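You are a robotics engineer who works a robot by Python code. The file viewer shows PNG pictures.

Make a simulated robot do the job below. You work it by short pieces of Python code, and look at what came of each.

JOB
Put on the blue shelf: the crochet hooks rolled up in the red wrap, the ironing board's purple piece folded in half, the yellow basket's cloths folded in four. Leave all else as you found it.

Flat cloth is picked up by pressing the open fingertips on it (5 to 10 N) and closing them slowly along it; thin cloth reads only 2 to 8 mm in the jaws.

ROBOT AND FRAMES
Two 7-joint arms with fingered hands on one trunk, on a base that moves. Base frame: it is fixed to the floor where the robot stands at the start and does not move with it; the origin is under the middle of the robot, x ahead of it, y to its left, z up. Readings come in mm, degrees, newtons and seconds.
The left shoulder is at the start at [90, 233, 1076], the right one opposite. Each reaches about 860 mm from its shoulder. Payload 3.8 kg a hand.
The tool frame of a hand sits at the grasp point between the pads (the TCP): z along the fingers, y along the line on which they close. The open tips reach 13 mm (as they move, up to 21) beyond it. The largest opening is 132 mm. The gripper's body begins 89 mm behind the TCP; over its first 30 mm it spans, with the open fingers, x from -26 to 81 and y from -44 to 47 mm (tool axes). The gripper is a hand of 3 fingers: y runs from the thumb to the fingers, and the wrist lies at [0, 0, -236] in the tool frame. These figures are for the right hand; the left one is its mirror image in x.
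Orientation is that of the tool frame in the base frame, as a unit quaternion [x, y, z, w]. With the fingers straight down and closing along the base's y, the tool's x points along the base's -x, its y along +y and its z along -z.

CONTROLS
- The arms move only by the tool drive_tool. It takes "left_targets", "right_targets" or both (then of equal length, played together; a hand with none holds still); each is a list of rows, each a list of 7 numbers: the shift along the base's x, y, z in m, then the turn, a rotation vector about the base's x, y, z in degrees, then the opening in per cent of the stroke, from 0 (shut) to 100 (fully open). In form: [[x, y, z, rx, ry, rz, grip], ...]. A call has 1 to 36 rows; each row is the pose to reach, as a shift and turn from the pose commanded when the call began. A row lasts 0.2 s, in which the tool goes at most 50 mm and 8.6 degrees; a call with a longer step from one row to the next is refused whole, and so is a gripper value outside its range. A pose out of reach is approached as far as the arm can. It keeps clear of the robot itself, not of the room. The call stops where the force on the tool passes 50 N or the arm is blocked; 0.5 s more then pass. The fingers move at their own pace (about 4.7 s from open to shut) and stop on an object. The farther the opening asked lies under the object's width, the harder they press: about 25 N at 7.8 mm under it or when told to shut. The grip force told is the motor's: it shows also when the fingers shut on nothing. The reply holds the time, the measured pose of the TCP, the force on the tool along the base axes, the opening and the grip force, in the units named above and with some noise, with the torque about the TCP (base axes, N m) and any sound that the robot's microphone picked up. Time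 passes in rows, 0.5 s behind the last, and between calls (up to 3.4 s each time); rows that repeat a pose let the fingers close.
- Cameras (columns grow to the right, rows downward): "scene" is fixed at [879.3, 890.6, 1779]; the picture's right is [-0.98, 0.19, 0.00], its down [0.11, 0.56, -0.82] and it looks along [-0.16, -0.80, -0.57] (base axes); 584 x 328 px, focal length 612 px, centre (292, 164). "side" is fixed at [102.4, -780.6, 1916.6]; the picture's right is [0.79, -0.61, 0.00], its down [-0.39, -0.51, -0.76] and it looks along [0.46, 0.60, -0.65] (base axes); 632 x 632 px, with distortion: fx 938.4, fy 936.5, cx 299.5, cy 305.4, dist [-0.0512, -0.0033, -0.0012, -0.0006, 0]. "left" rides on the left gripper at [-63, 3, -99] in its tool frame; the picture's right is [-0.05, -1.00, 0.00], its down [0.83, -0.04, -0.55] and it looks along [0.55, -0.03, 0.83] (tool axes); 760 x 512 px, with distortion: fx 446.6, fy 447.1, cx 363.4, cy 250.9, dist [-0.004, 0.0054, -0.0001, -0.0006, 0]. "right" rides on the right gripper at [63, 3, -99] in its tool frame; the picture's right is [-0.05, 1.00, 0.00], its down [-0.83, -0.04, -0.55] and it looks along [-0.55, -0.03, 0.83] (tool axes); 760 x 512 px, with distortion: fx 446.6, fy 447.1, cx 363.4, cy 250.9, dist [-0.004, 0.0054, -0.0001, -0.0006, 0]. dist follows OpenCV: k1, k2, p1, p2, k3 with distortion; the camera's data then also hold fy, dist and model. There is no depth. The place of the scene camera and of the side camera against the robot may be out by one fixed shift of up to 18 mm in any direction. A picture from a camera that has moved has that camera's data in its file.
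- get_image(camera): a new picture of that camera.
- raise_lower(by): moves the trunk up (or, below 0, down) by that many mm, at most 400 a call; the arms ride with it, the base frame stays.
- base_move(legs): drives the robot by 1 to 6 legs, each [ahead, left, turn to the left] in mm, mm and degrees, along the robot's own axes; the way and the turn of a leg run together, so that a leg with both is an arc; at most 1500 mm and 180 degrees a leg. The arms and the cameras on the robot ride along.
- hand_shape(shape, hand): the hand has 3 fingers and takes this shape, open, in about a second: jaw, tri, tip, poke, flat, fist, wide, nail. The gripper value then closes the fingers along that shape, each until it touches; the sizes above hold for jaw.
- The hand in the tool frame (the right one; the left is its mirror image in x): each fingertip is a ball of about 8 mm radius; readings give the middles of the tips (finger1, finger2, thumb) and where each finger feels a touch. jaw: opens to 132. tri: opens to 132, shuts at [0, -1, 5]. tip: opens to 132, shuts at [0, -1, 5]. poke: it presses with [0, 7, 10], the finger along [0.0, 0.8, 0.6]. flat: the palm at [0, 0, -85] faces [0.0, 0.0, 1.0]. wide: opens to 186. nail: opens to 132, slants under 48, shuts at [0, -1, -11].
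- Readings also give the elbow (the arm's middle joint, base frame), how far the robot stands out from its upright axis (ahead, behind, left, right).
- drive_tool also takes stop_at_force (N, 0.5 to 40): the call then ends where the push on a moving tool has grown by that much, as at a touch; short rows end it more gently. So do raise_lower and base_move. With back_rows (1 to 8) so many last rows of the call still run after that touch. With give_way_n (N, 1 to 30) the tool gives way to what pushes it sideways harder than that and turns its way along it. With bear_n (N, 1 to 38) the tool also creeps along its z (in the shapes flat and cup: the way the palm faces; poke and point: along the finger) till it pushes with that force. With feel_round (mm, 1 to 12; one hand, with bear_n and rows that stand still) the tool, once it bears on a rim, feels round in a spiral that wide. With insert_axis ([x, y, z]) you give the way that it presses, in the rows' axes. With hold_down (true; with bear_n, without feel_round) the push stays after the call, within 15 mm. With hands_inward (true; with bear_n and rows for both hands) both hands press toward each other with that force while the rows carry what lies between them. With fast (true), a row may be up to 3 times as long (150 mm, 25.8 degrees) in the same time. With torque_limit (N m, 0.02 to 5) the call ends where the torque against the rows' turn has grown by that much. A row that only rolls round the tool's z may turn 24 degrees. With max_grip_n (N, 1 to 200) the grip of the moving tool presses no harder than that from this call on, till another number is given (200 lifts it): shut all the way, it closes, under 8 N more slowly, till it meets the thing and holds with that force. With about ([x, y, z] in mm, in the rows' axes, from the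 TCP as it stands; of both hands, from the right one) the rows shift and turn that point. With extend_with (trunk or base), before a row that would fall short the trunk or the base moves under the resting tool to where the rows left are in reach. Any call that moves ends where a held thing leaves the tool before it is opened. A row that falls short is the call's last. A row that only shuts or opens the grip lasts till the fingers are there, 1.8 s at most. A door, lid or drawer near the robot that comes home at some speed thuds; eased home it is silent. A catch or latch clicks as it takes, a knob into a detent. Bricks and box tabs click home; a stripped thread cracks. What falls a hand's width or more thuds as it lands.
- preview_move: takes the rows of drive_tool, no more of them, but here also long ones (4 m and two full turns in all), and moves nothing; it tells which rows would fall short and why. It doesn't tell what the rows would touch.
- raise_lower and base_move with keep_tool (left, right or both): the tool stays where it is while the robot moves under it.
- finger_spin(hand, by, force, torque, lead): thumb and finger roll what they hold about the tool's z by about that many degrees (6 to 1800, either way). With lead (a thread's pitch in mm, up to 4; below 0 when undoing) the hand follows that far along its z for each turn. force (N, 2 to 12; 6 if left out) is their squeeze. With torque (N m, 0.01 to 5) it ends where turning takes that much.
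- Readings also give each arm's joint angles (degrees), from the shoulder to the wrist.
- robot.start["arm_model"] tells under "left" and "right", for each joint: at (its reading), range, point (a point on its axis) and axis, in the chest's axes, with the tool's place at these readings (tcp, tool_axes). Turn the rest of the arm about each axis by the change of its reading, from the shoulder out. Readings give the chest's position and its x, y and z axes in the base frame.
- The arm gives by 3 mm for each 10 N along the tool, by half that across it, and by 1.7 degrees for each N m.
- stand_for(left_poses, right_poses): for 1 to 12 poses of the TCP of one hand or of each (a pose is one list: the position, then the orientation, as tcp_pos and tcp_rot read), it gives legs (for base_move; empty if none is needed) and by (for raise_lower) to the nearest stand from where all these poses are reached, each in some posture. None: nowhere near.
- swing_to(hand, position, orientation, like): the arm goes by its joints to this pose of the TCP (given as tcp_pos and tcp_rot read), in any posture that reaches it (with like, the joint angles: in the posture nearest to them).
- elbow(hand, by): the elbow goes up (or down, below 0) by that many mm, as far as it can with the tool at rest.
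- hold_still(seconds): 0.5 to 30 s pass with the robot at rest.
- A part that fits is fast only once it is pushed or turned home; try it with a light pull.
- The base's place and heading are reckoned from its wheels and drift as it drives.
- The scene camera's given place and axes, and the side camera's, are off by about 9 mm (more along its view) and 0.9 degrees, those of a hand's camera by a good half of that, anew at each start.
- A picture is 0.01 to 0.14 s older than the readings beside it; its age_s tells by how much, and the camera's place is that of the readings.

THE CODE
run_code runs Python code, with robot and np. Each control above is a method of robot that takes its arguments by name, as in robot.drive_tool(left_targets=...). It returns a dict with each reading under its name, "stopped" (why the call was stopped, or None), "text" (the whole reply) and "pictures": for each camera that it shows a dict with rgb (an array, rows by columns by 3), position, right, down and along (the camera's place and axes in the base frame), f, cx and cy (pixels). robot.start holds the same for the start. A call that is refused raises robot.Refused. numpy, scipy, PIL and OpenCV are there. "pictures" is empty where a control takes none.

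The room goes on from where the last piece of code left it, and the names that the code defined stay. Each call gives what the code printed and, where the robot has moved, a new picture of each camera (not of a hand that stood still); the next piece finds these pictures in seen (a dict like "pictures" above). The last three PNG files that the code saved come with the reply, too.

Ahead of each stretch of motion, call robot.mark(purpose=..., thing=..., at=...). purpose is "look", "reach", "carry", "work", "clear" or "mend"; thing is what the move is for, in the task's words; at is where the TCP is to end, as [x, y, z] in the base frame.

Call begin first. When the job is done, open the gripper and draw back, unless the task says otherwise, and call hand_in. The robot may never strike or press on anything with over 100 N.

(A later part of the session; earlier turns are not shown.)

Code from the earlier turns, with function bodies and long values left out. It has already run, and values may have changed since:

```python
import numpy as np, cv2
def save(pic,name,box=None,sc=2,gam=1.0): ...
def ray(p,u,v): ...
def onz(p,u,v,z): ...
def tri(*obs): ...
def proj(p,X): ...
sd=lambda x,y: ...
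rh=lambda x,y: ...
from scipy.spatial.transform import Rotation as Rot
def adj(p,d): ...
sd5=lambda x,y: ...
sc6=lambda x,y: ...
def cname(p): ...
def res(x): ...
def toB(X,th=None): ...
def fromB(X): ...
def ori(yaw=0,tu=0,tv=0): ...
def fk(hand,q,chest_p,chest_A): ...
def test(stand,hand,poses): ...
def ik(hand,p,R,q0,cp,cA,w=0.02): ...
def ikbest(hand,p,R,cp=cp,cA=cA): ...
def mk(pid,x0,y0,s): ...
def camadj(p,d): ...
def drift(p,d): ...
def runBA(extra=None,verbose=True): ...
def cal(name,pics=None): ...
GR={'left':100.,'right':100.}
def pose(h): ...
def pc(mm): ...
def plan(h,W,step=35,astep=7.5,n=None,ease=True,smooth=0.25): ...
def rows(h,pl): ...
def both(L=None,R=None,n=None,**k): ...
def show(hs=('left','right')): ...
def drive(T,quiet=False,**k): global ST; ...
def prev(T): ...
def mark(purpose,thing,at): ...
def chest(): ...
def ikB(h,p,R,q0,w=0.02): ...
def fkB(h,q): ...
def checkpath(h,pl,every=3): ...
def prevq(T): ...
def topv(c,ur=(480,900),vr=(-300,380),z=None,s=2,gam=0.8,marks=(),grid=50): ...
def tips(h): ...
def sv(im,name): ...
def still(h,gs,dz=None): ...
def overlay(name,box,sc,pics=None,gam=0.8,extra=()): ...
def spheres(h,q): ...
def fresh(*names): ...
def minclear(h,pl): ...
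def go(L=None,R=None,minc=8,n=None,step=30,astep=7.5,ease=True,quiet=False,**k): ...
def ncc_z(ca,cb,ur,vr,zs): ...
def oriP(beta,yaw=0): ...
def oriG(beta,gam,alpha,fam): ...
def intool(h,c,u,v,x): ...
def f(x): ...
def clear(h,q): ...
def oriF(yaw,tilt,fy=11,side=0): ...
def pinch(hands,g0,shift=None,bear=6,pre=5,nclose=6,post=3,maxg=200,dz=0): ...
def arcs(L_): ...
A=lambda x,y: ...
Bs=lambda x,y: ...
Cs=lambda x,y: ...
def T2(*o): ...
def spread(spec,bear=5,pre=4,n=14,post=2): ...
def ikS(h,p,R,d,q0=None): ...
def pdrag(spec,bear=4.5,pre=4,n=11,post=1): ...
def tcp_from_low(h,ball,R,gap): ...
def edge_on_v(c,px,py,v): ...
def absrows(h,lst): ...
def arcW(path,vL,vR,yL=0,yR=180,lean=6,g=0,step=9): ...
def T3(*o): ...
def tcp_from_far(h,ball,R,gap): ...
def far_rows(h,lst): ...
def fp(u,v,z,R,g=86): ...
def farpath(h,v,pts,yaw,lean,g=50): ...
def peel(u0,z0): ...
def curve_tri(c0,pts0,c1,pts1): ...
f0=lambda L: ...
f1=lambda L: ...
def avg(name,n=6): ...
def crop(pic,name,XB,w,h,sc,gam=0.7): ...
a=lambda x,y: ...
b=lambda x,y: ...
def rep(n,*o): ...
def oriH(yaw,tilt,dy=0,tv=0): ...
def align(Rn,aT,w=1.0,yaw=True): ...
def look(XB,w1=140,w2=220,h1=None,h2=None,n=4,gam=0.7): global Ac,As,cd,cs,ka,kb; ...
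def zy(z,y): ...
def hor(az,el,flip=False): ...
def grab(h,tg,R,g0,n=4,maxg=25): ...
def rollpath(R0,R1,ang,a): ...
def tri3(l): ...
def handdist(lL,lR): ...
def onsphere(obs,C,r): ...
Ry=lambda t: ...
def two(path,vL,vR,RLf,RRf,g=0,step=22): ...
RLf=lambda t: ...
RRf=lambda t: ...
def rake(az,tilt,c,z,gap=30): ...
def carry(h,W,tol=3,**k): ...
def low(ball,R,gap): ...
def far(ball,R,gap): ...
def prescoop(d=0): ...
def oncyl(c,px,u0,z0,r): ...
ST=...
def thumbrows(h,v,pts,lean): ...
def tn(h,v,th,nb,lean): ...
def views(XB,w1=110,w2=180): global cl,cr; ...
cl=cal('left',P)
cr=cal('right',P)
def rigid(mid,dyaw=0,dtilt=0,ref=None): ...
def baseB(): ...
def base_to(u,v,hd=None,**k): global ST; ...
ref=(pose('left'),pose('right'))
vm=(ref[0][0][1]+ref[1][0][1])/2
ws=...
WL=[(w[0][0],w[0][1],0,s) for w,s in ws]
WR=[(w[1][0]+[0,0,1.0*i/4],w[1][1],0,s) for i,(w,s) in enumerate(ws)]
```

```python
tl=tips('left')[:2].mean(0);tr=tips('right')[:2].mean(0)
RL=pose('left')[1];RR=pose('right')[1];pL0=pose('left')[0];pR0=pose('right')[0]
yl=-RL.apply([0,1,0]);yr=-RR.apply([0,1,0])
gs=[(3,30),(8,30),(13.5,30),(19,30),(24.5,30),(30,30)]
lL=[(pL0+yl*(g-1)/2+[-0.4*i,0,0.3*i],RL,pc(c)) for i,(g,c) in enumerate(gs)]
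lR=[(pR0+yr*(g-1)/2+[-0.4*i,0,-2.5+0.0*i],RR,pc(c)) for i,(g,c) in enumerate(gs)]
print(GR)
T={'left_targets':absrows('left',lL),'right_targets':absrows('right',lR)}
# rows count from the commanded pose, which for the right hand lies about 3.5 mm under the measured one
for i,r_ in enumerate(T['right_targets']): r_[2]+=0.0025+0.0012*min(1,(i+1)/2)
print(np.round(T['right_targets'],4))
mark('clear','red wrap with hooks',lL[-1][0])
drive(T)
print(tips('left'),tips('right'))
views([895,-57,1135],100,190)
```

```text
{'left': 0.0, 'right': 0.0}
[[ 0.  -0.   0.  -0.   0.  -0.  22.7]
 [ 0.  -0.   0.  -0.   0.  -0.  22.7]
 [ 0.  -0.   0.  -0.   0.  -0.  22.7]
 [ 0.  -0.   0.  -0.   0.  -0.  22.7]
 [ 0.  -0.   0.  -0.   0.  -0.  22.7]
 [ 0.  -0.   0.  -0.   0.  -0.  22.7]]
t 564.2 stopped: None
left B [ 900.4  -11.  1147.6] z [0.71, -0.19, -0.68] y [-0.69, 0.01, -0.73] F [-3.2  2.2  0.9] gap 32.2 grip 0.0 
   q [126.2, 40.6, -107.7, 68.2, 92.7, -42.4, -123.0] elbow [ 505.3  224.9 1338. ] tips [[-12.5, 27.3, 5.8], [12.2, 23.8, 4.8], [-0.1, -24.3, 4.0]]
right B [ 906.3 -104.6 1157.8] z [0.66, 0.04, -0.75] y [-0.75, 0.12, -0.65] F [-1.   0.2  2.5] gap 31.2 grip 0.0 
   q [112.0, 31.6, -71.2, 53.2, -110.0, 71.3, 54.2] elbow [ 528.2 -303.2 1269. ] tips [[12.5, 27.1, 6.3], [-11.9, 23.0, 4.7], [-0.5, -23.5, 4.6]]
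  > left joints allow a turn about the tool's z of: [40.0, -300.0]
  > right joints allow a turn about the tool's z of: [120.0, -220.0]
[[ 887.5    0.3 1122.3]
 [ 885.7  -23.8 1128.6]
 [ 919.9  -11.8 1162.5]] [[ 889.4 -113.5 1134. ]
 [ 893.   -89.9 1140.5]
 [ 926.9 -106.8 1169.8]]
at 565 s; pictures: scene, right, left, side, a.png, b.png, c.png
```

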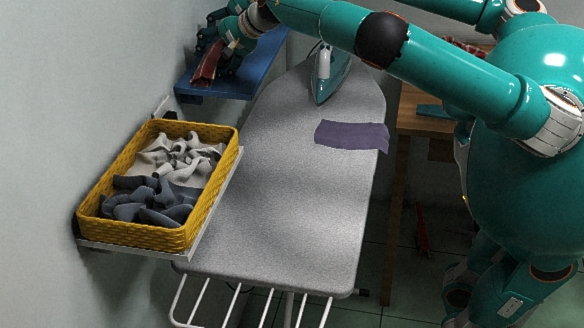

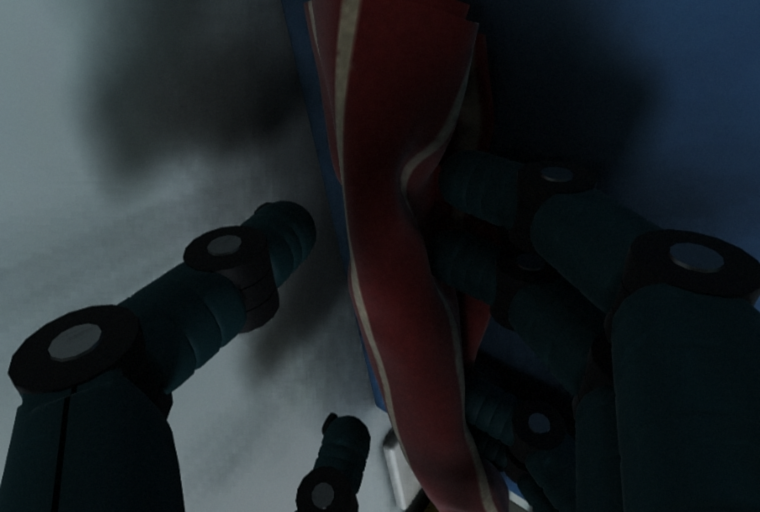

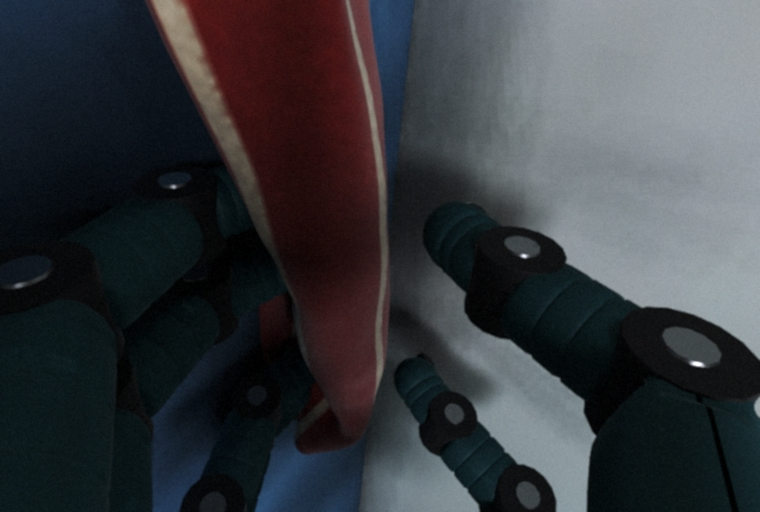

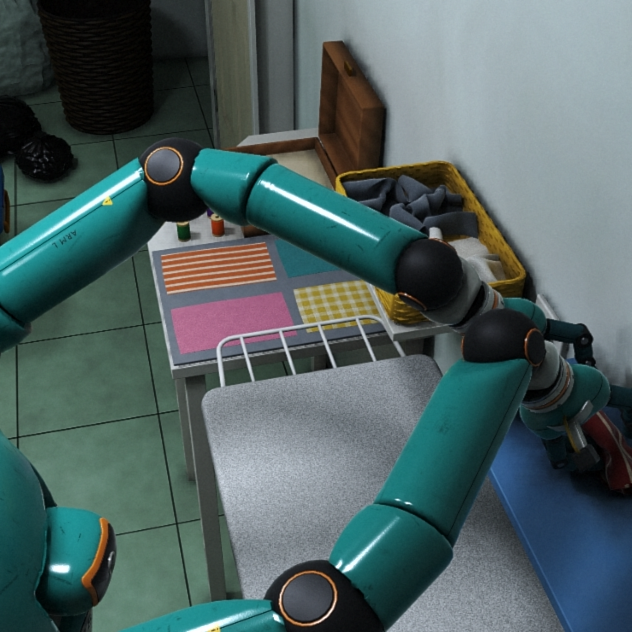

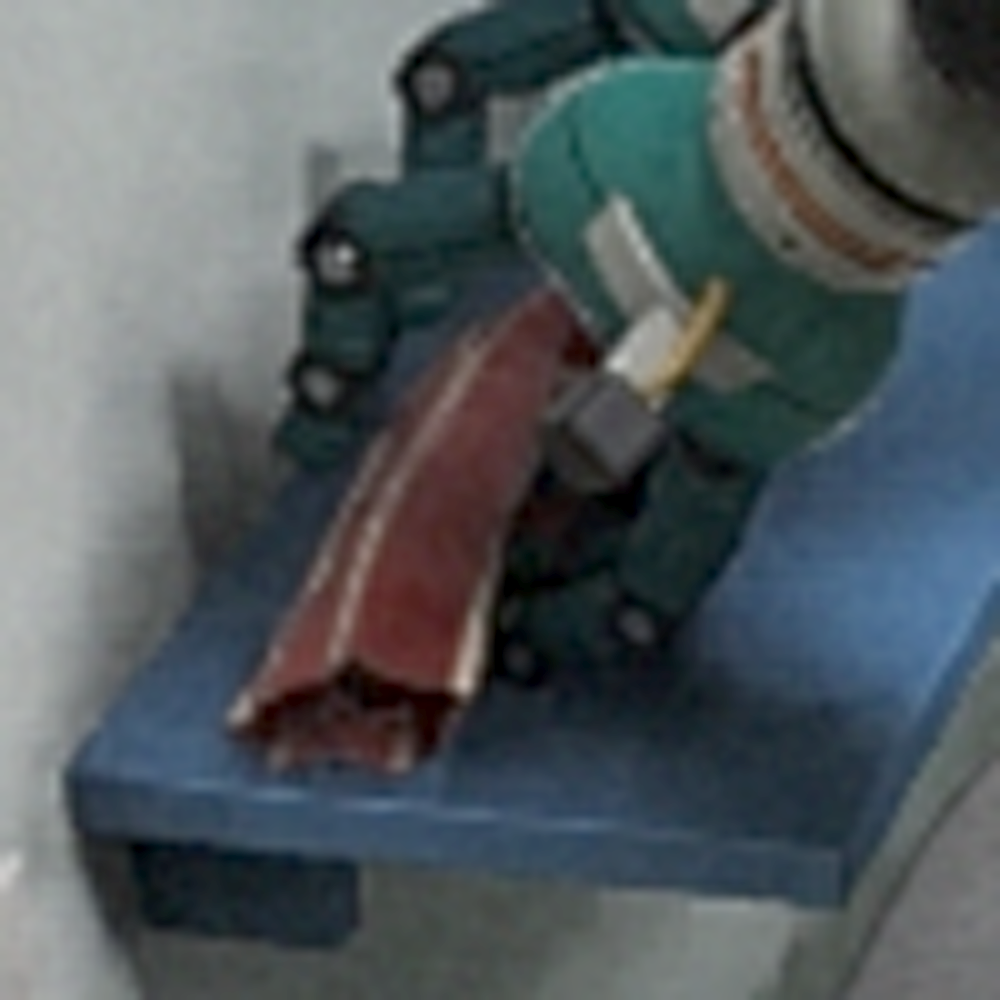

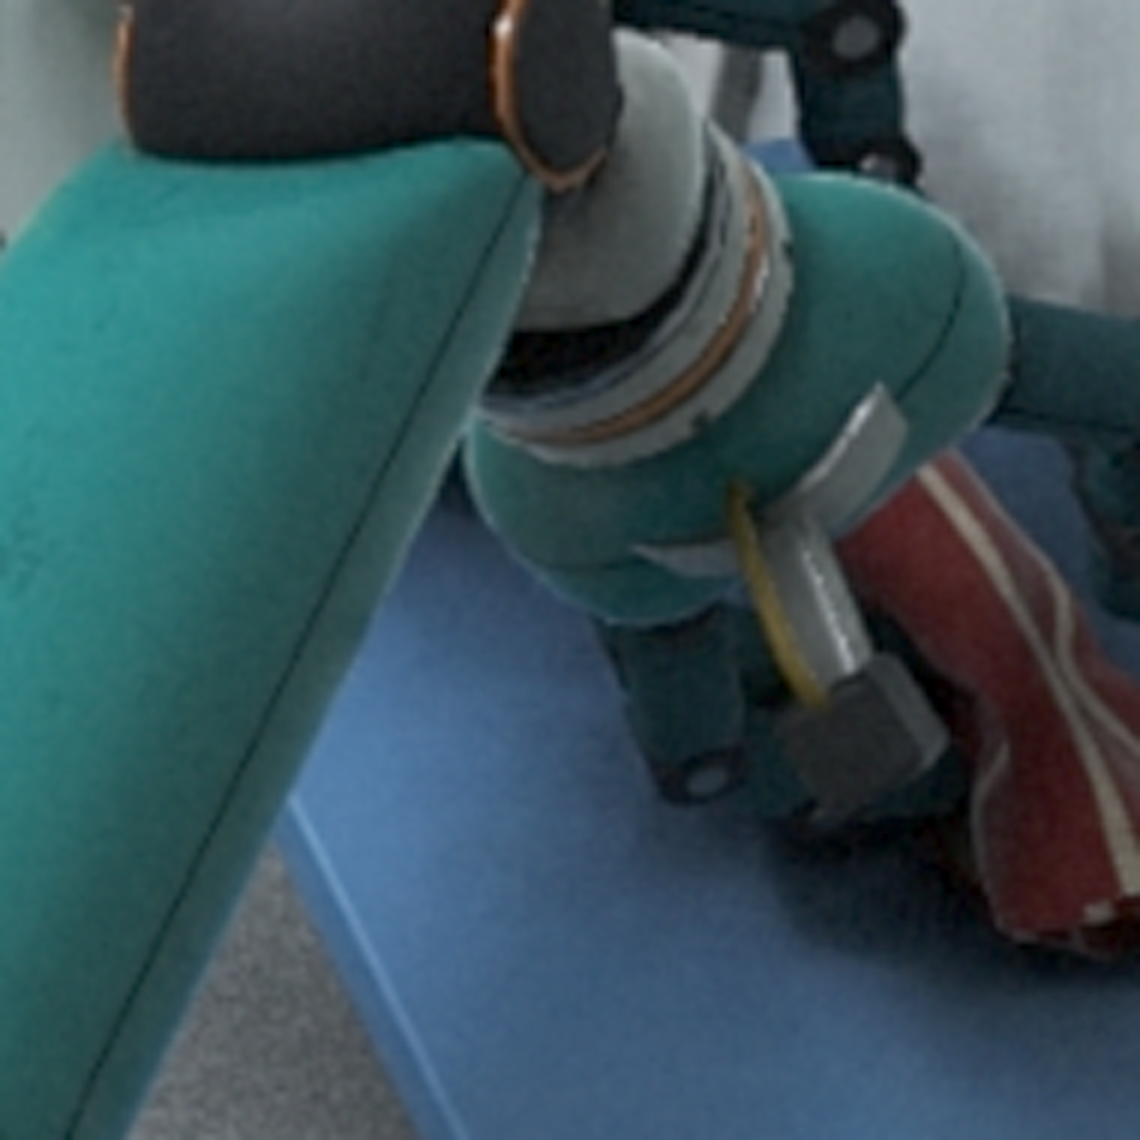

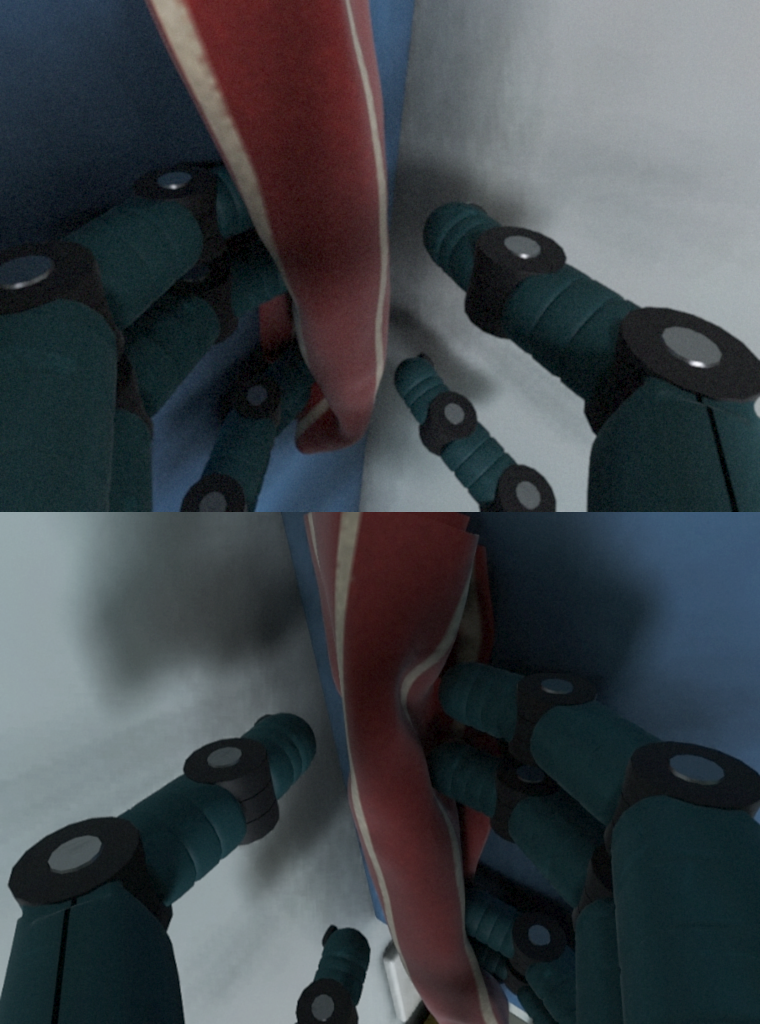

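```python
tl=tips('left')[:2].mean(0);tr=tips('right')[:2].mean(0)
RL=pose('left')[1];RR=pose('right')[1]
sc=[(-1,2.5,35),(-4,3.5,40),(-9,4,45),(-15,4.5,45),(-22,5.5,45),(-31,8,45),(-42,14,45),(-55,24,45),(-66,36,45),(-72,44,45)]
lL=[(low(tl+[du,0,dz],RL,g),RL,pc(g+1)) for du,dz,g in sc];lR=[(low(tr+[du,0,dz+1],RR,g),RR,pc(g+1)) for du,dz,g in sc]
T={'left_targets':absrows('left',lL),'right_targets':absrows('right',lR)}
print(np.round(np.array(T['left_targets'])[:,:3]*1000,1))
assert 'short' not in robot.preview_move(**T)['text']
mark('clear','red wrap with hooks',lL[-1][0])
drive(T)
views([895,-57,1135],100,190)
sv(np.hstack([topv(cl,ur=(770,970),vr=(-190,80),s=2.7,z=1128,grid=20,gam=0.55),topv(cr,ur=(770,970),vr=(-190,80),s=2.7,z=1136,grid=20,gam=0.55)]),'c.png')
```

```text
[[ -0.1   0.    2.3]
 [ -1.3   0.5   5.1]
 [ -4.3   1.8   7.4]
 [ -9.8   4.3   7.9]
 [-16.2   7.1   8.9]
 [-24.4  10.7  11.4]
 [-34.5  15.1  17.4]
 [-46.4  20.3  27.4]
 [-56.5  24.8  39.4]
 [-62.   27.2  47.4]]
t 567.0 stopped: None
left B [ 833.1  -11.5 1195.6] z [0.72, -0.19, -0.67] y [-0.69, 0.01, -0.73] F [-2.9  2.1  1. ] gap 45.4 grip 0.1 
   q [135.5, 48.6, -108.3, 85.0, 90.2, -47.0, -113.2] elbow [ 468.7  255.9 1386. ] tips [[-12.4, 31.2, 6.1], [11.6, 31.1, 4.7], [-0.3, -32.2, 5.0]]
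right B [ 839.4 -105.6 1203.7] z [0.66, 0.04, -0.75] y [-0.75, 0.12, -0.65] F [-0.1  0.8 -0.1] gap 45.7 grip 0.0 
   q [115.1, 40.7, -69.3, 72.8, -108.5, 80.3, 64.1] elbow [ 513.9 -346.8 1298.9] tips [[11.5, 32.0, 5.1], [-11.7, 31.1, 6.3], [0.1, -32.3, 3.6]]
  > left joints allow a turn about the tool's z of: [50.0, -300.0]
  > right joints allow a turn about the tool's z of: [110.0, -230.0]
at 567 s; pictures: scene, right, left, side, a.png, b.png, c.png
```

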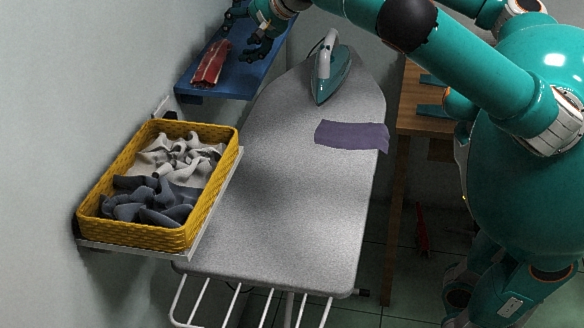

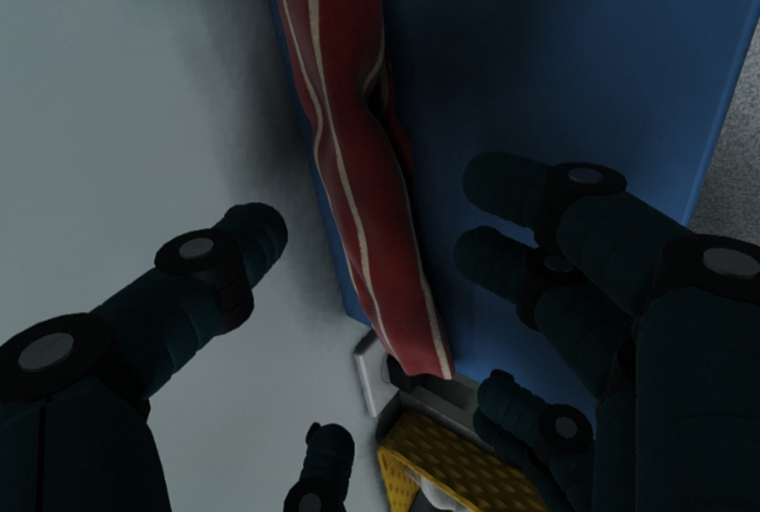

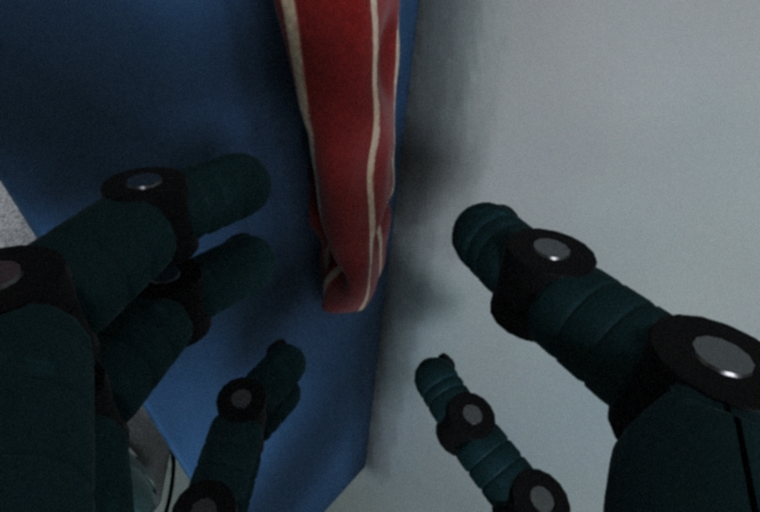

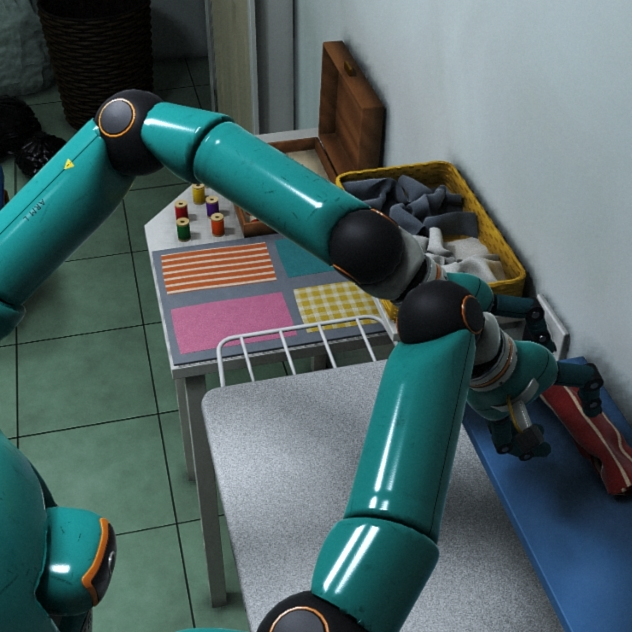

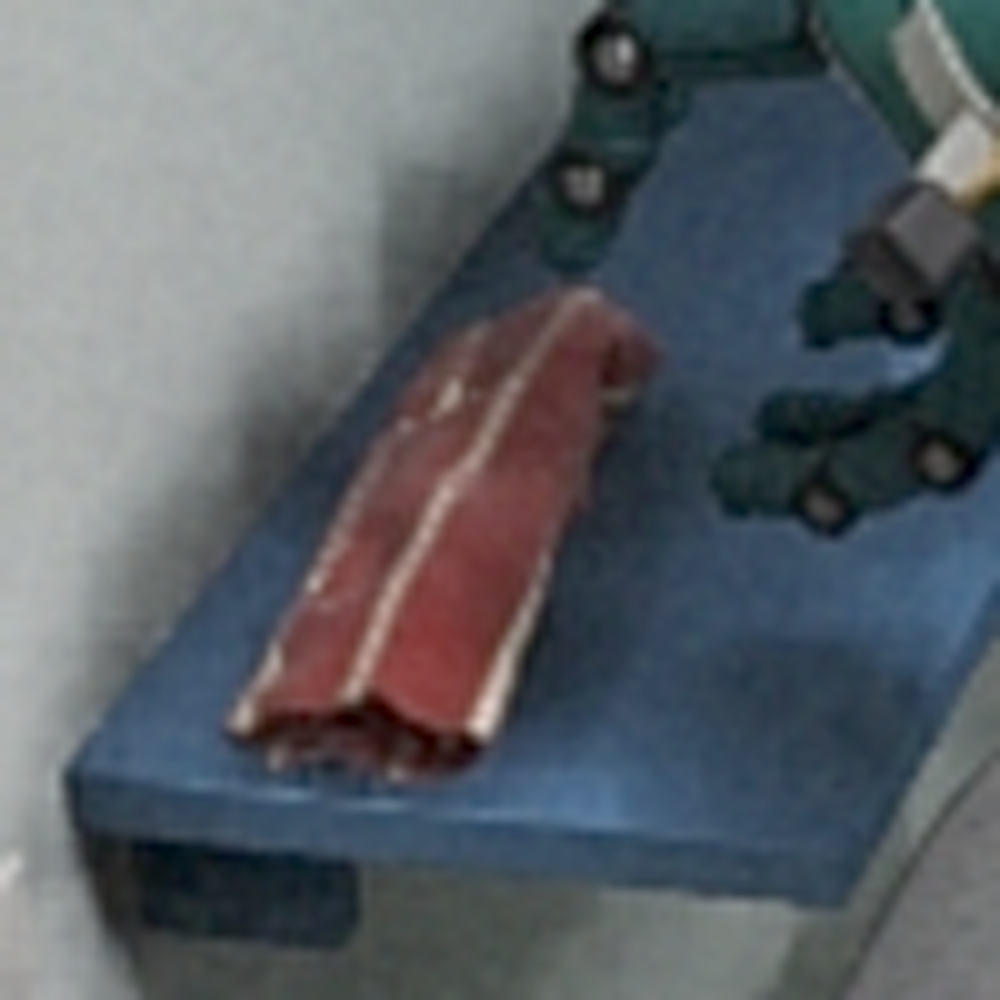

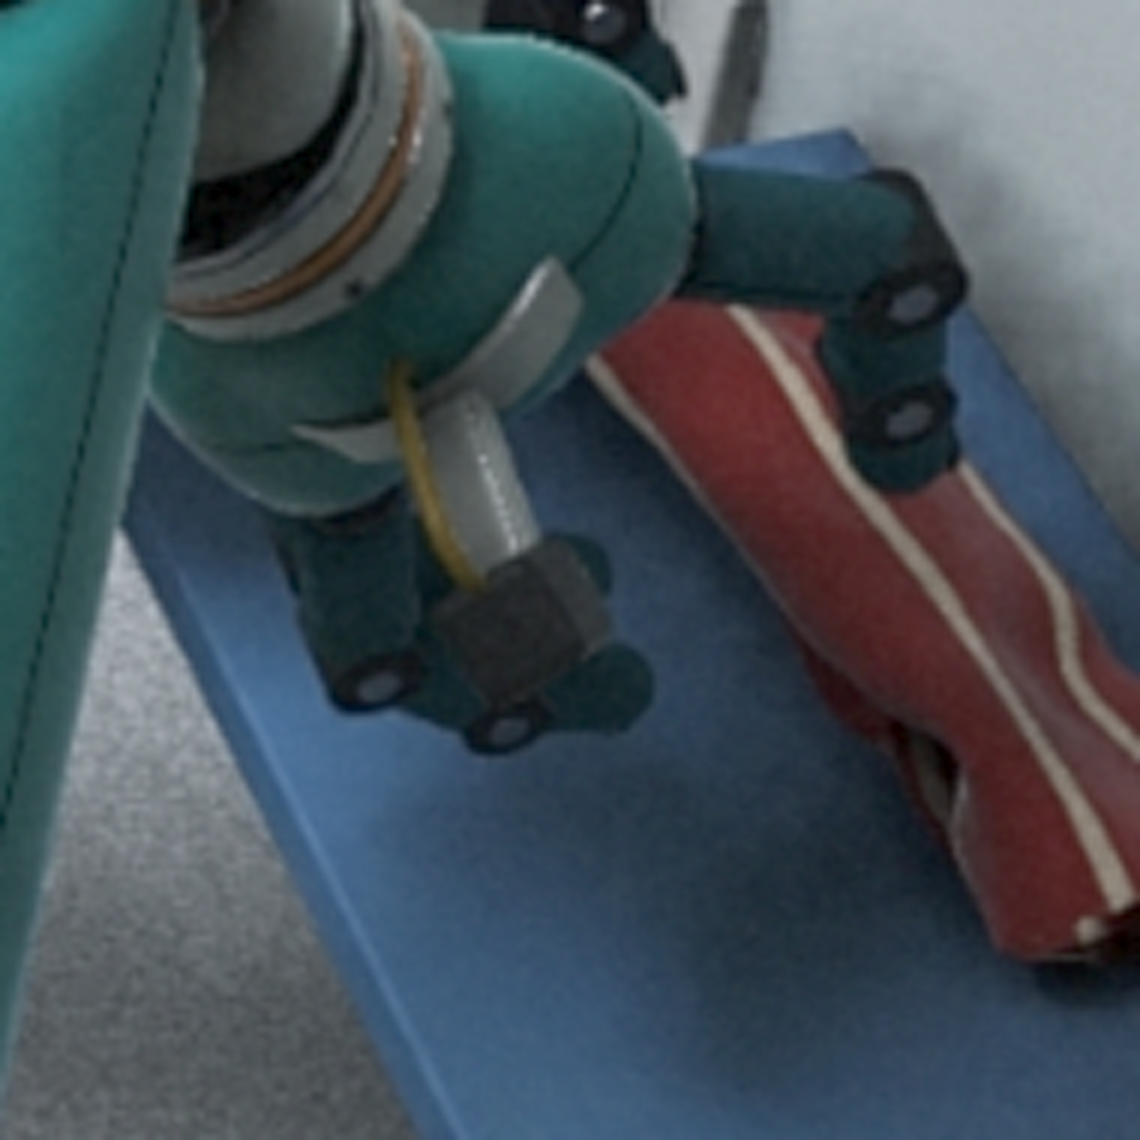

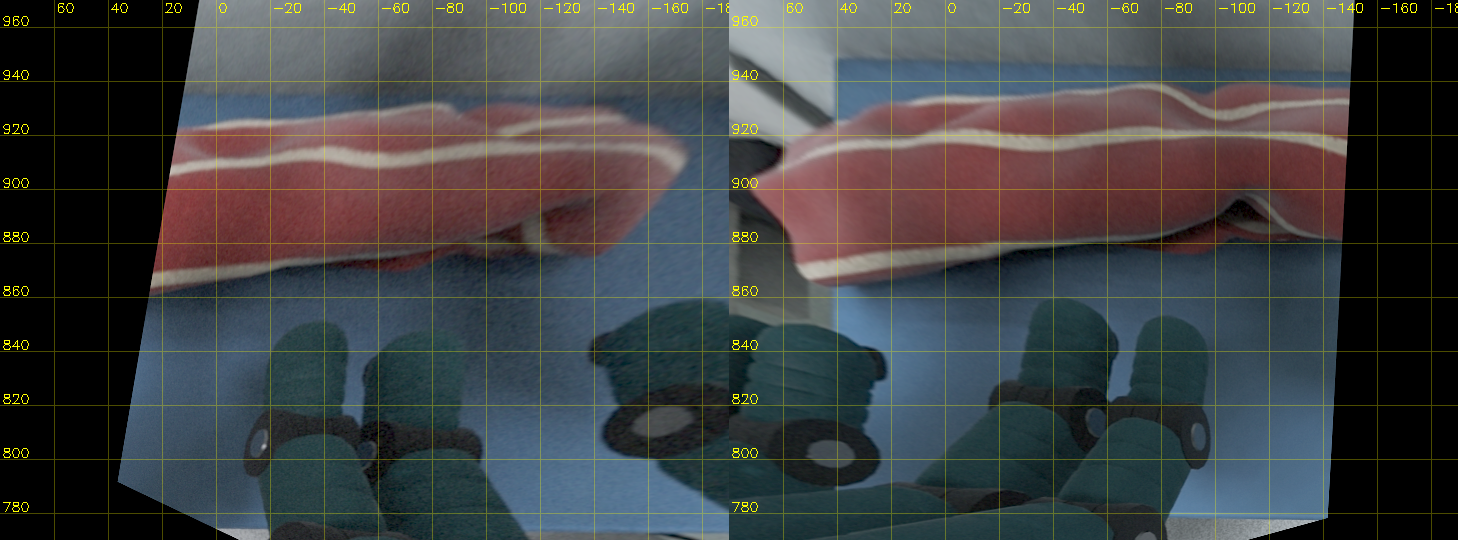

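```python
As=avg('side',8);Ac=avg('scene',8)
cs=cal('scene',{'scene':Ac});cd=cal('side',{'side':As})
sv(topv(cs,ur=(460,720),vr=(-300,-80),s=4,z=885,grid=20),'a.png')
sv(topv(cs,ur=(750,965),vr=(200,530),s=3.4,z=1110,grid=20,gam=0.65),'b.png')
print(toB(onz(cl,365,467,1114)), toB(onz(cl,325,511,1114)))
```

```text
[ 951.8 -570.4 1114. ] [ 877.4 -572.  1114. ]
at 567 s; pictures: a.png, b.png
```

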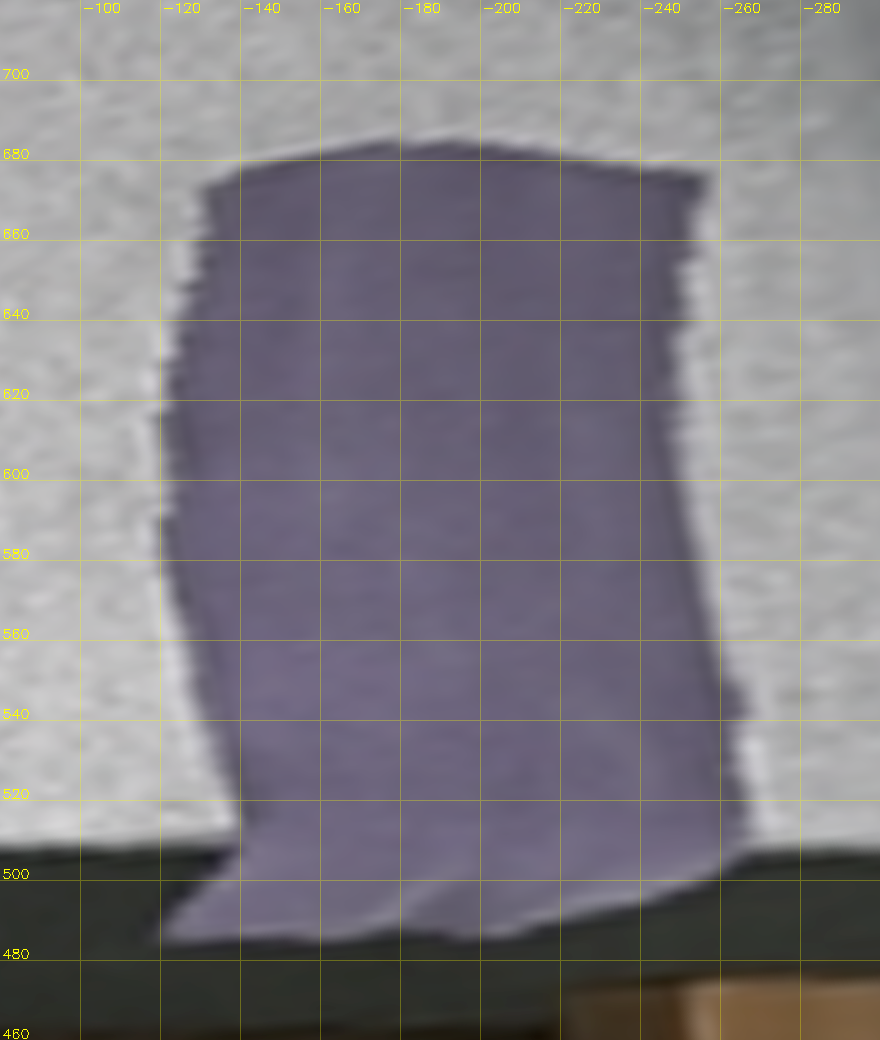

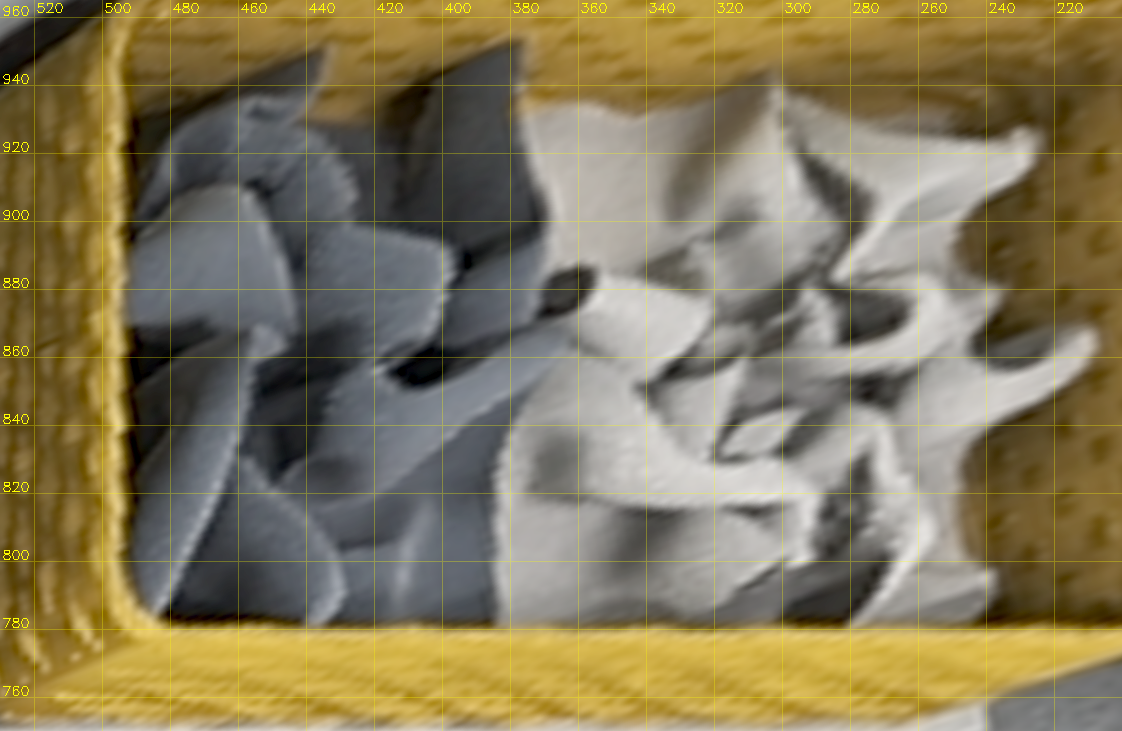

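```python
Rp=ori(180,45,-3)
WL=[(low([835,-45,1143],Rp,40),Rp,pc(40),14),(low([852,-50,1128],Rp,40),Rp,pc(40),8),(low([862,-50,1126.5],Rp,40),Rp,pc(40),5),(low([885,-50,1126.5],Rp,40),Rp,pc(40),5)]
WR=[(np.array([828,-165,1205]),ori(180,44,6),pc(60),22),(np.array([822,-205,1200]),ori(180,46,6),pc(81),10)]
T=both(L=WL,R=WR,step=14)
n=len(T['left_targets']);a1=plan('left',WL,n=n,step=14);a2=plan('right',WR,n=n,step=14)
print(n,handdist(list(zip(a1[0],a1[1])),list(zip(a2[0],a2[1]))),minclear('left',a1))
print(robot.preview_move(**T)['text'][:300])
```

```text
15 ([56, 58, 56, 55, 63, 72, 77, 82, 87, 92, 97, 101, 106, 109, 110], array([ 128.,   29., -108.,   56.,   94.,  -52., -120.]), array([ 108.,   60.,  -67.,   92., -109.,   73.,   59.])) ((12, 'fing', 'blue', 8), 0.0)
every row is in reach
left fingertips at the last pose, as now bent (base frame): [[794.0, -390.0, 1123.0], [784.0, -412.0, 1125.0], [829.0, -417.0, 1170.0]]
right fingertips at the last pose, as now bent (base frame): [[650.0, -520.0, 1173.0], [660.0, -498.0, 1175.0], [693.0, -529.0, 1221.0]]
at 567 s; pictures: scene, side
```

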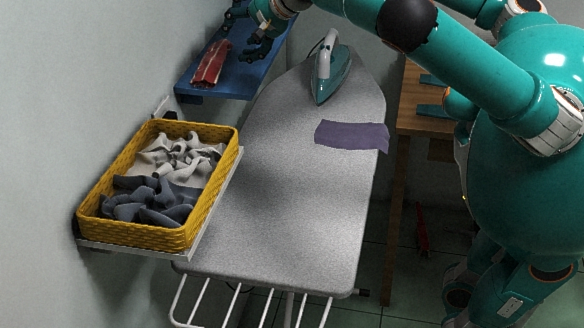

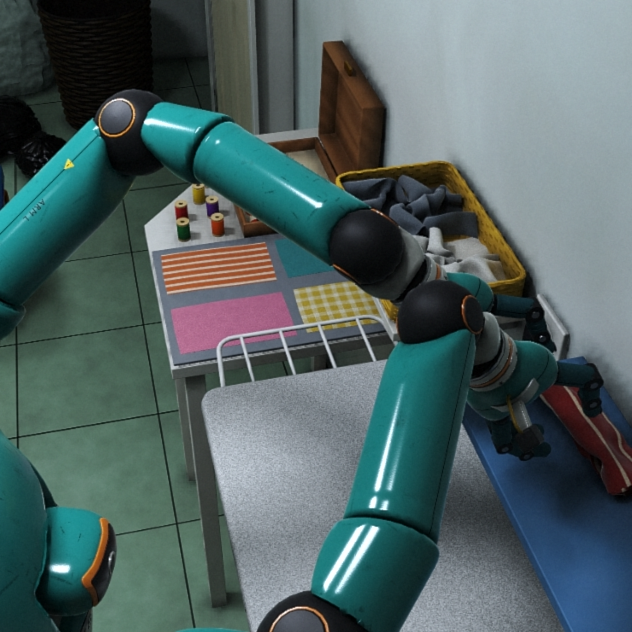

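```python
mark('carry','red wrap with hooks',WL[-1][0])
drive(T)
print(tips('left'))
views([905,-57,1135],100,190)
save(cr,'b.png',sc=1.6,gam=0.5)
```

```text
t 571.0 stopped: None
left B [ 901.9  -48.5 1150.7] z [0.7, -0.05, -0.71] y [-0.71, -0.02, -0.7] F [-3.5  1.7  1. ] gap 41.1 grip 0.1 
   q [127.2, 28.9, -107.2, 55.8, 94.0, -53.1, -120.6] elbow [ 510.4  158.4 1332. ] tips [[-11.9, 27.6, 4.8], [12.1, 27.6, 4.6], [0.6, -29.9, 4.8]]
right B [ 822.5 -205.3 1200. ] z [0.72, 0.09, -0.69] y [-0.7, 0.03, -0.72] F [-0.3  0.7  0. ] gap 79.9 grip 0.0 
   q [107.3, 59.9, -66.0, 91.3, -108.9, 73.9, 58.0] elbow [ 475.8 -454.2 1281.8] tips [[12.6, 48.8, 5.5], [-11.7, 48.2, 6.6], [-0.4, -50.5, 2.8]]
  > left joints allow a turn about the tool's z of: [50.0, -300.0]
  > right joints allow a turn about the tool's z of: [150.0, -230.0]
[[ 885.9  -37.4 1127.3]
 [ 885.3  -61.3 1128.6]
 [ 926.6  -48.7 1168.3]]
at 571 s; pictures: scene, right, left, side, a.png, c.png, b.png
```

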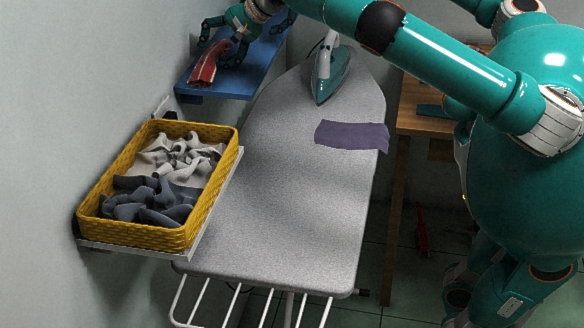

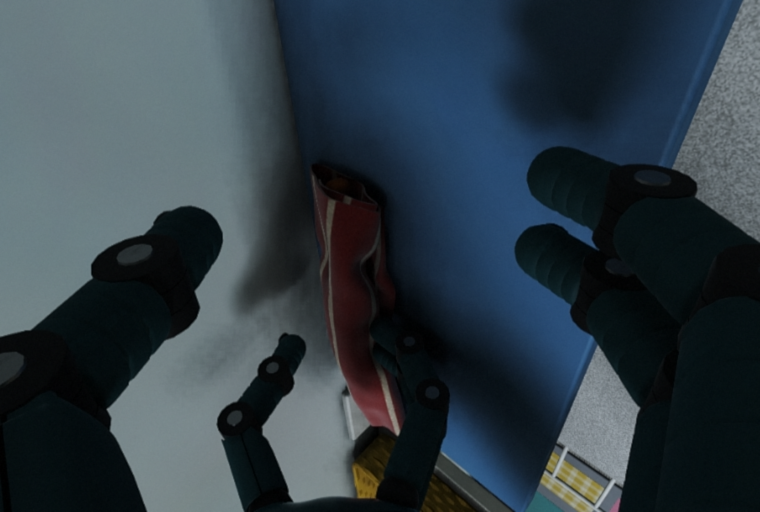

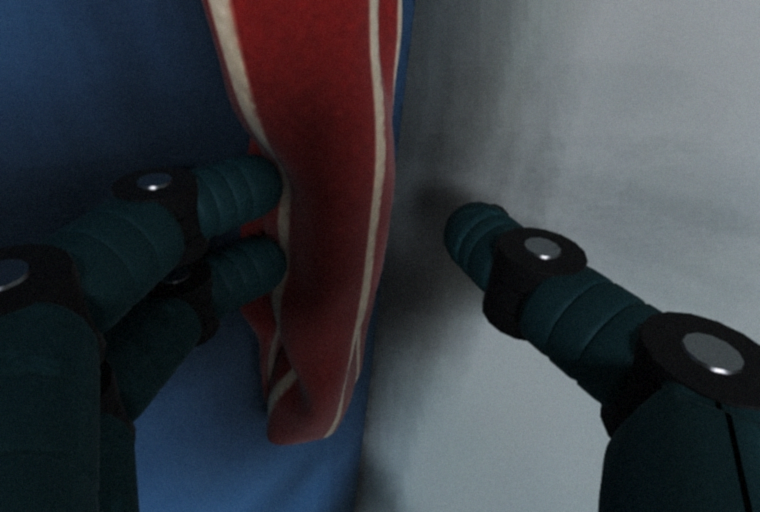

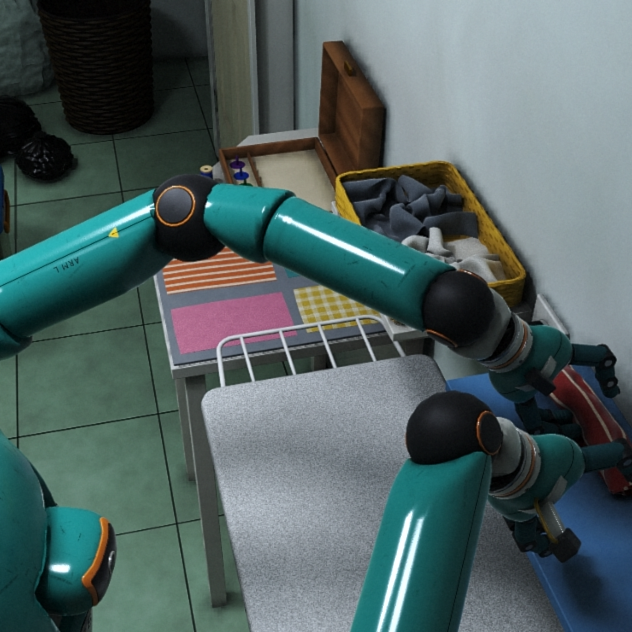

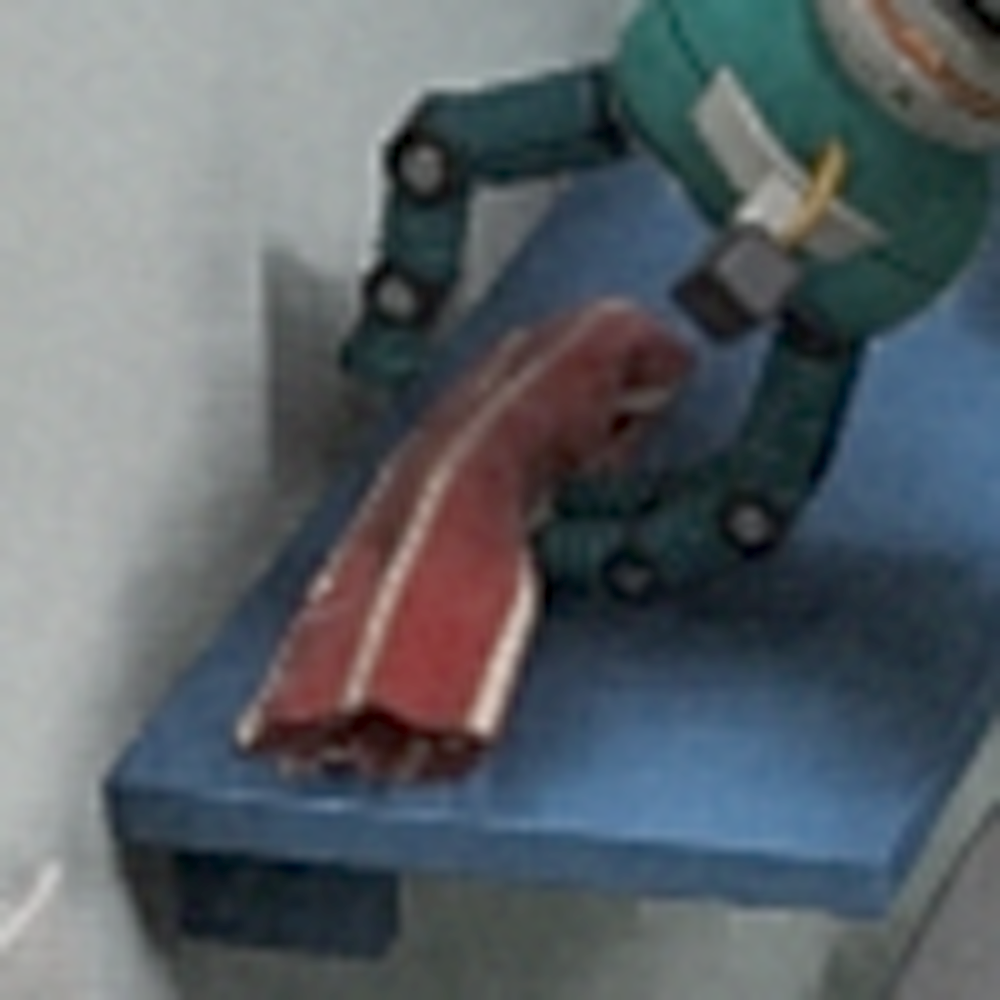

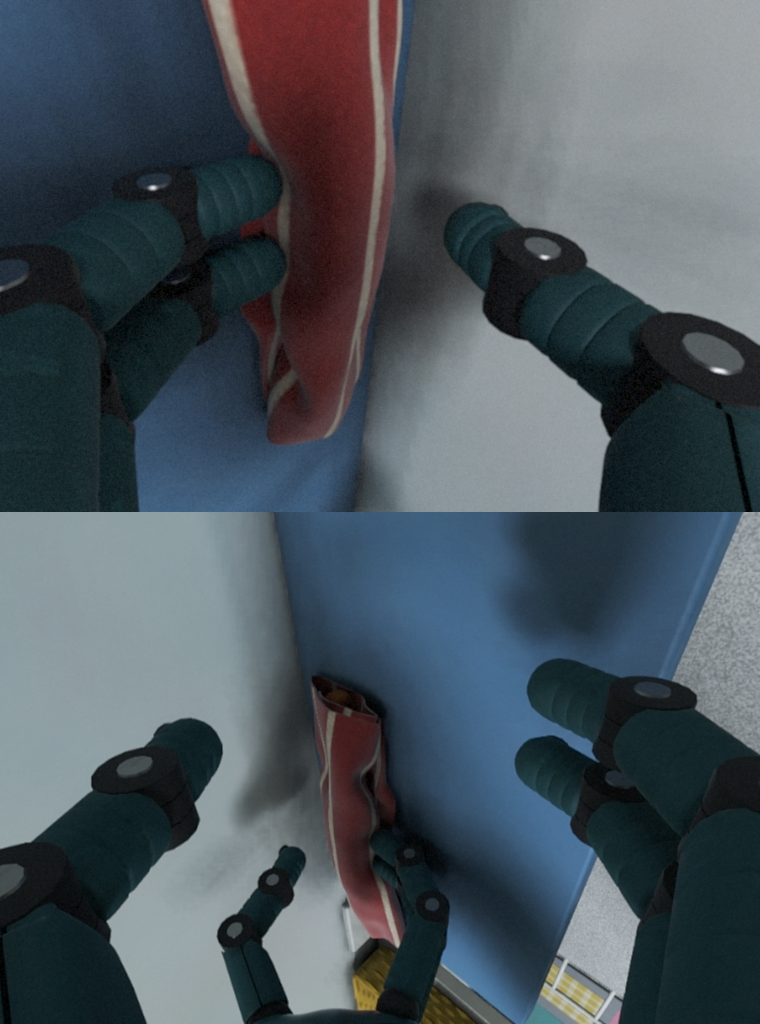

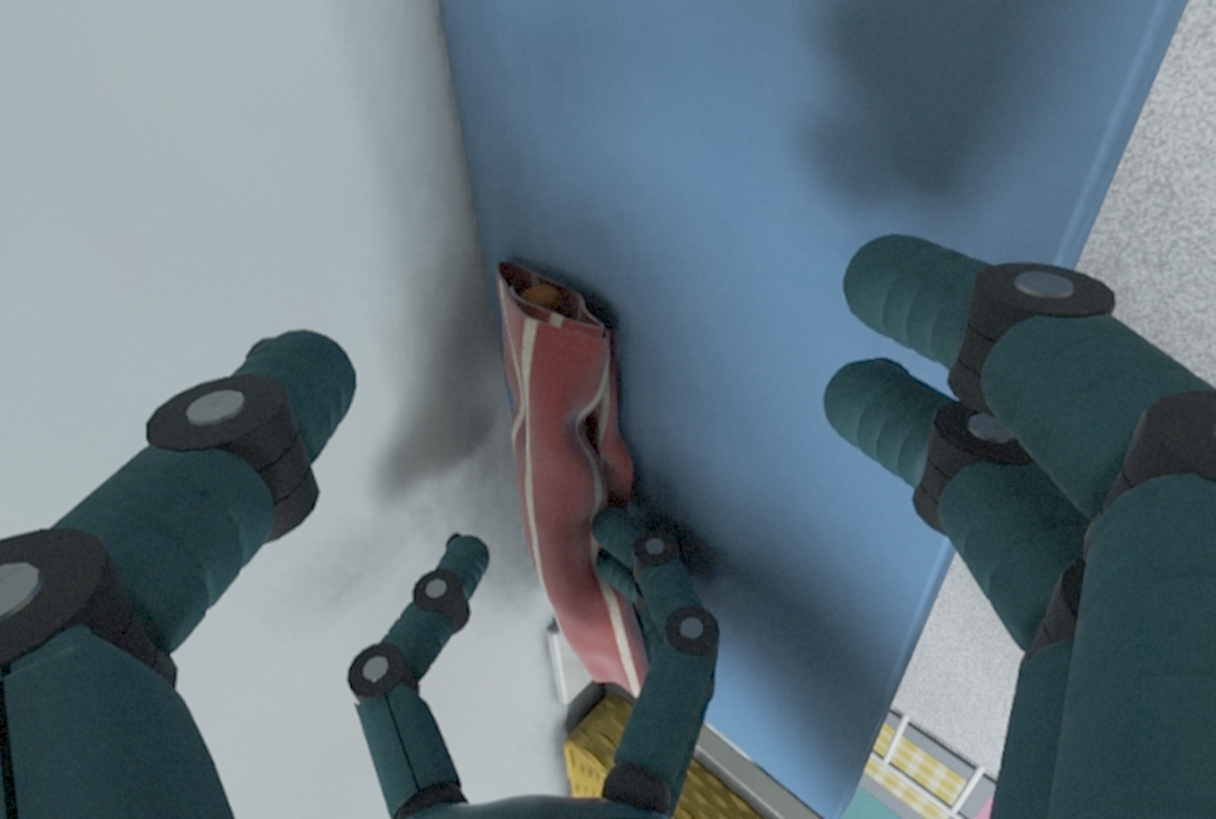

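```python
Ar=avg('right',8);cr=cal('right',{'right':Ar})
save(cr,'a.png',box=(285,140,445,330),sc=5,gam=0.45)
Al=avg('left',4);cl=cal('left',{'left':Al})
sv(np.hstack([topv(cl,ur=(770,970),vr=(-190,80),s=2.7,z=1118,grid=20,gam=0.55),topv(cr,ur=(770,970),vr=(-190,80),s=2.7,z=1128,grid=20,gam=0.55)]),'c.png')
sv(topv(cs,ur=(770,970),vr=(-190,80),s=3.5,z=1128,grid=20,gam=0.6),'b.png')
```

```text
at 571 s; pictures: a.png, c.png, b.png
```

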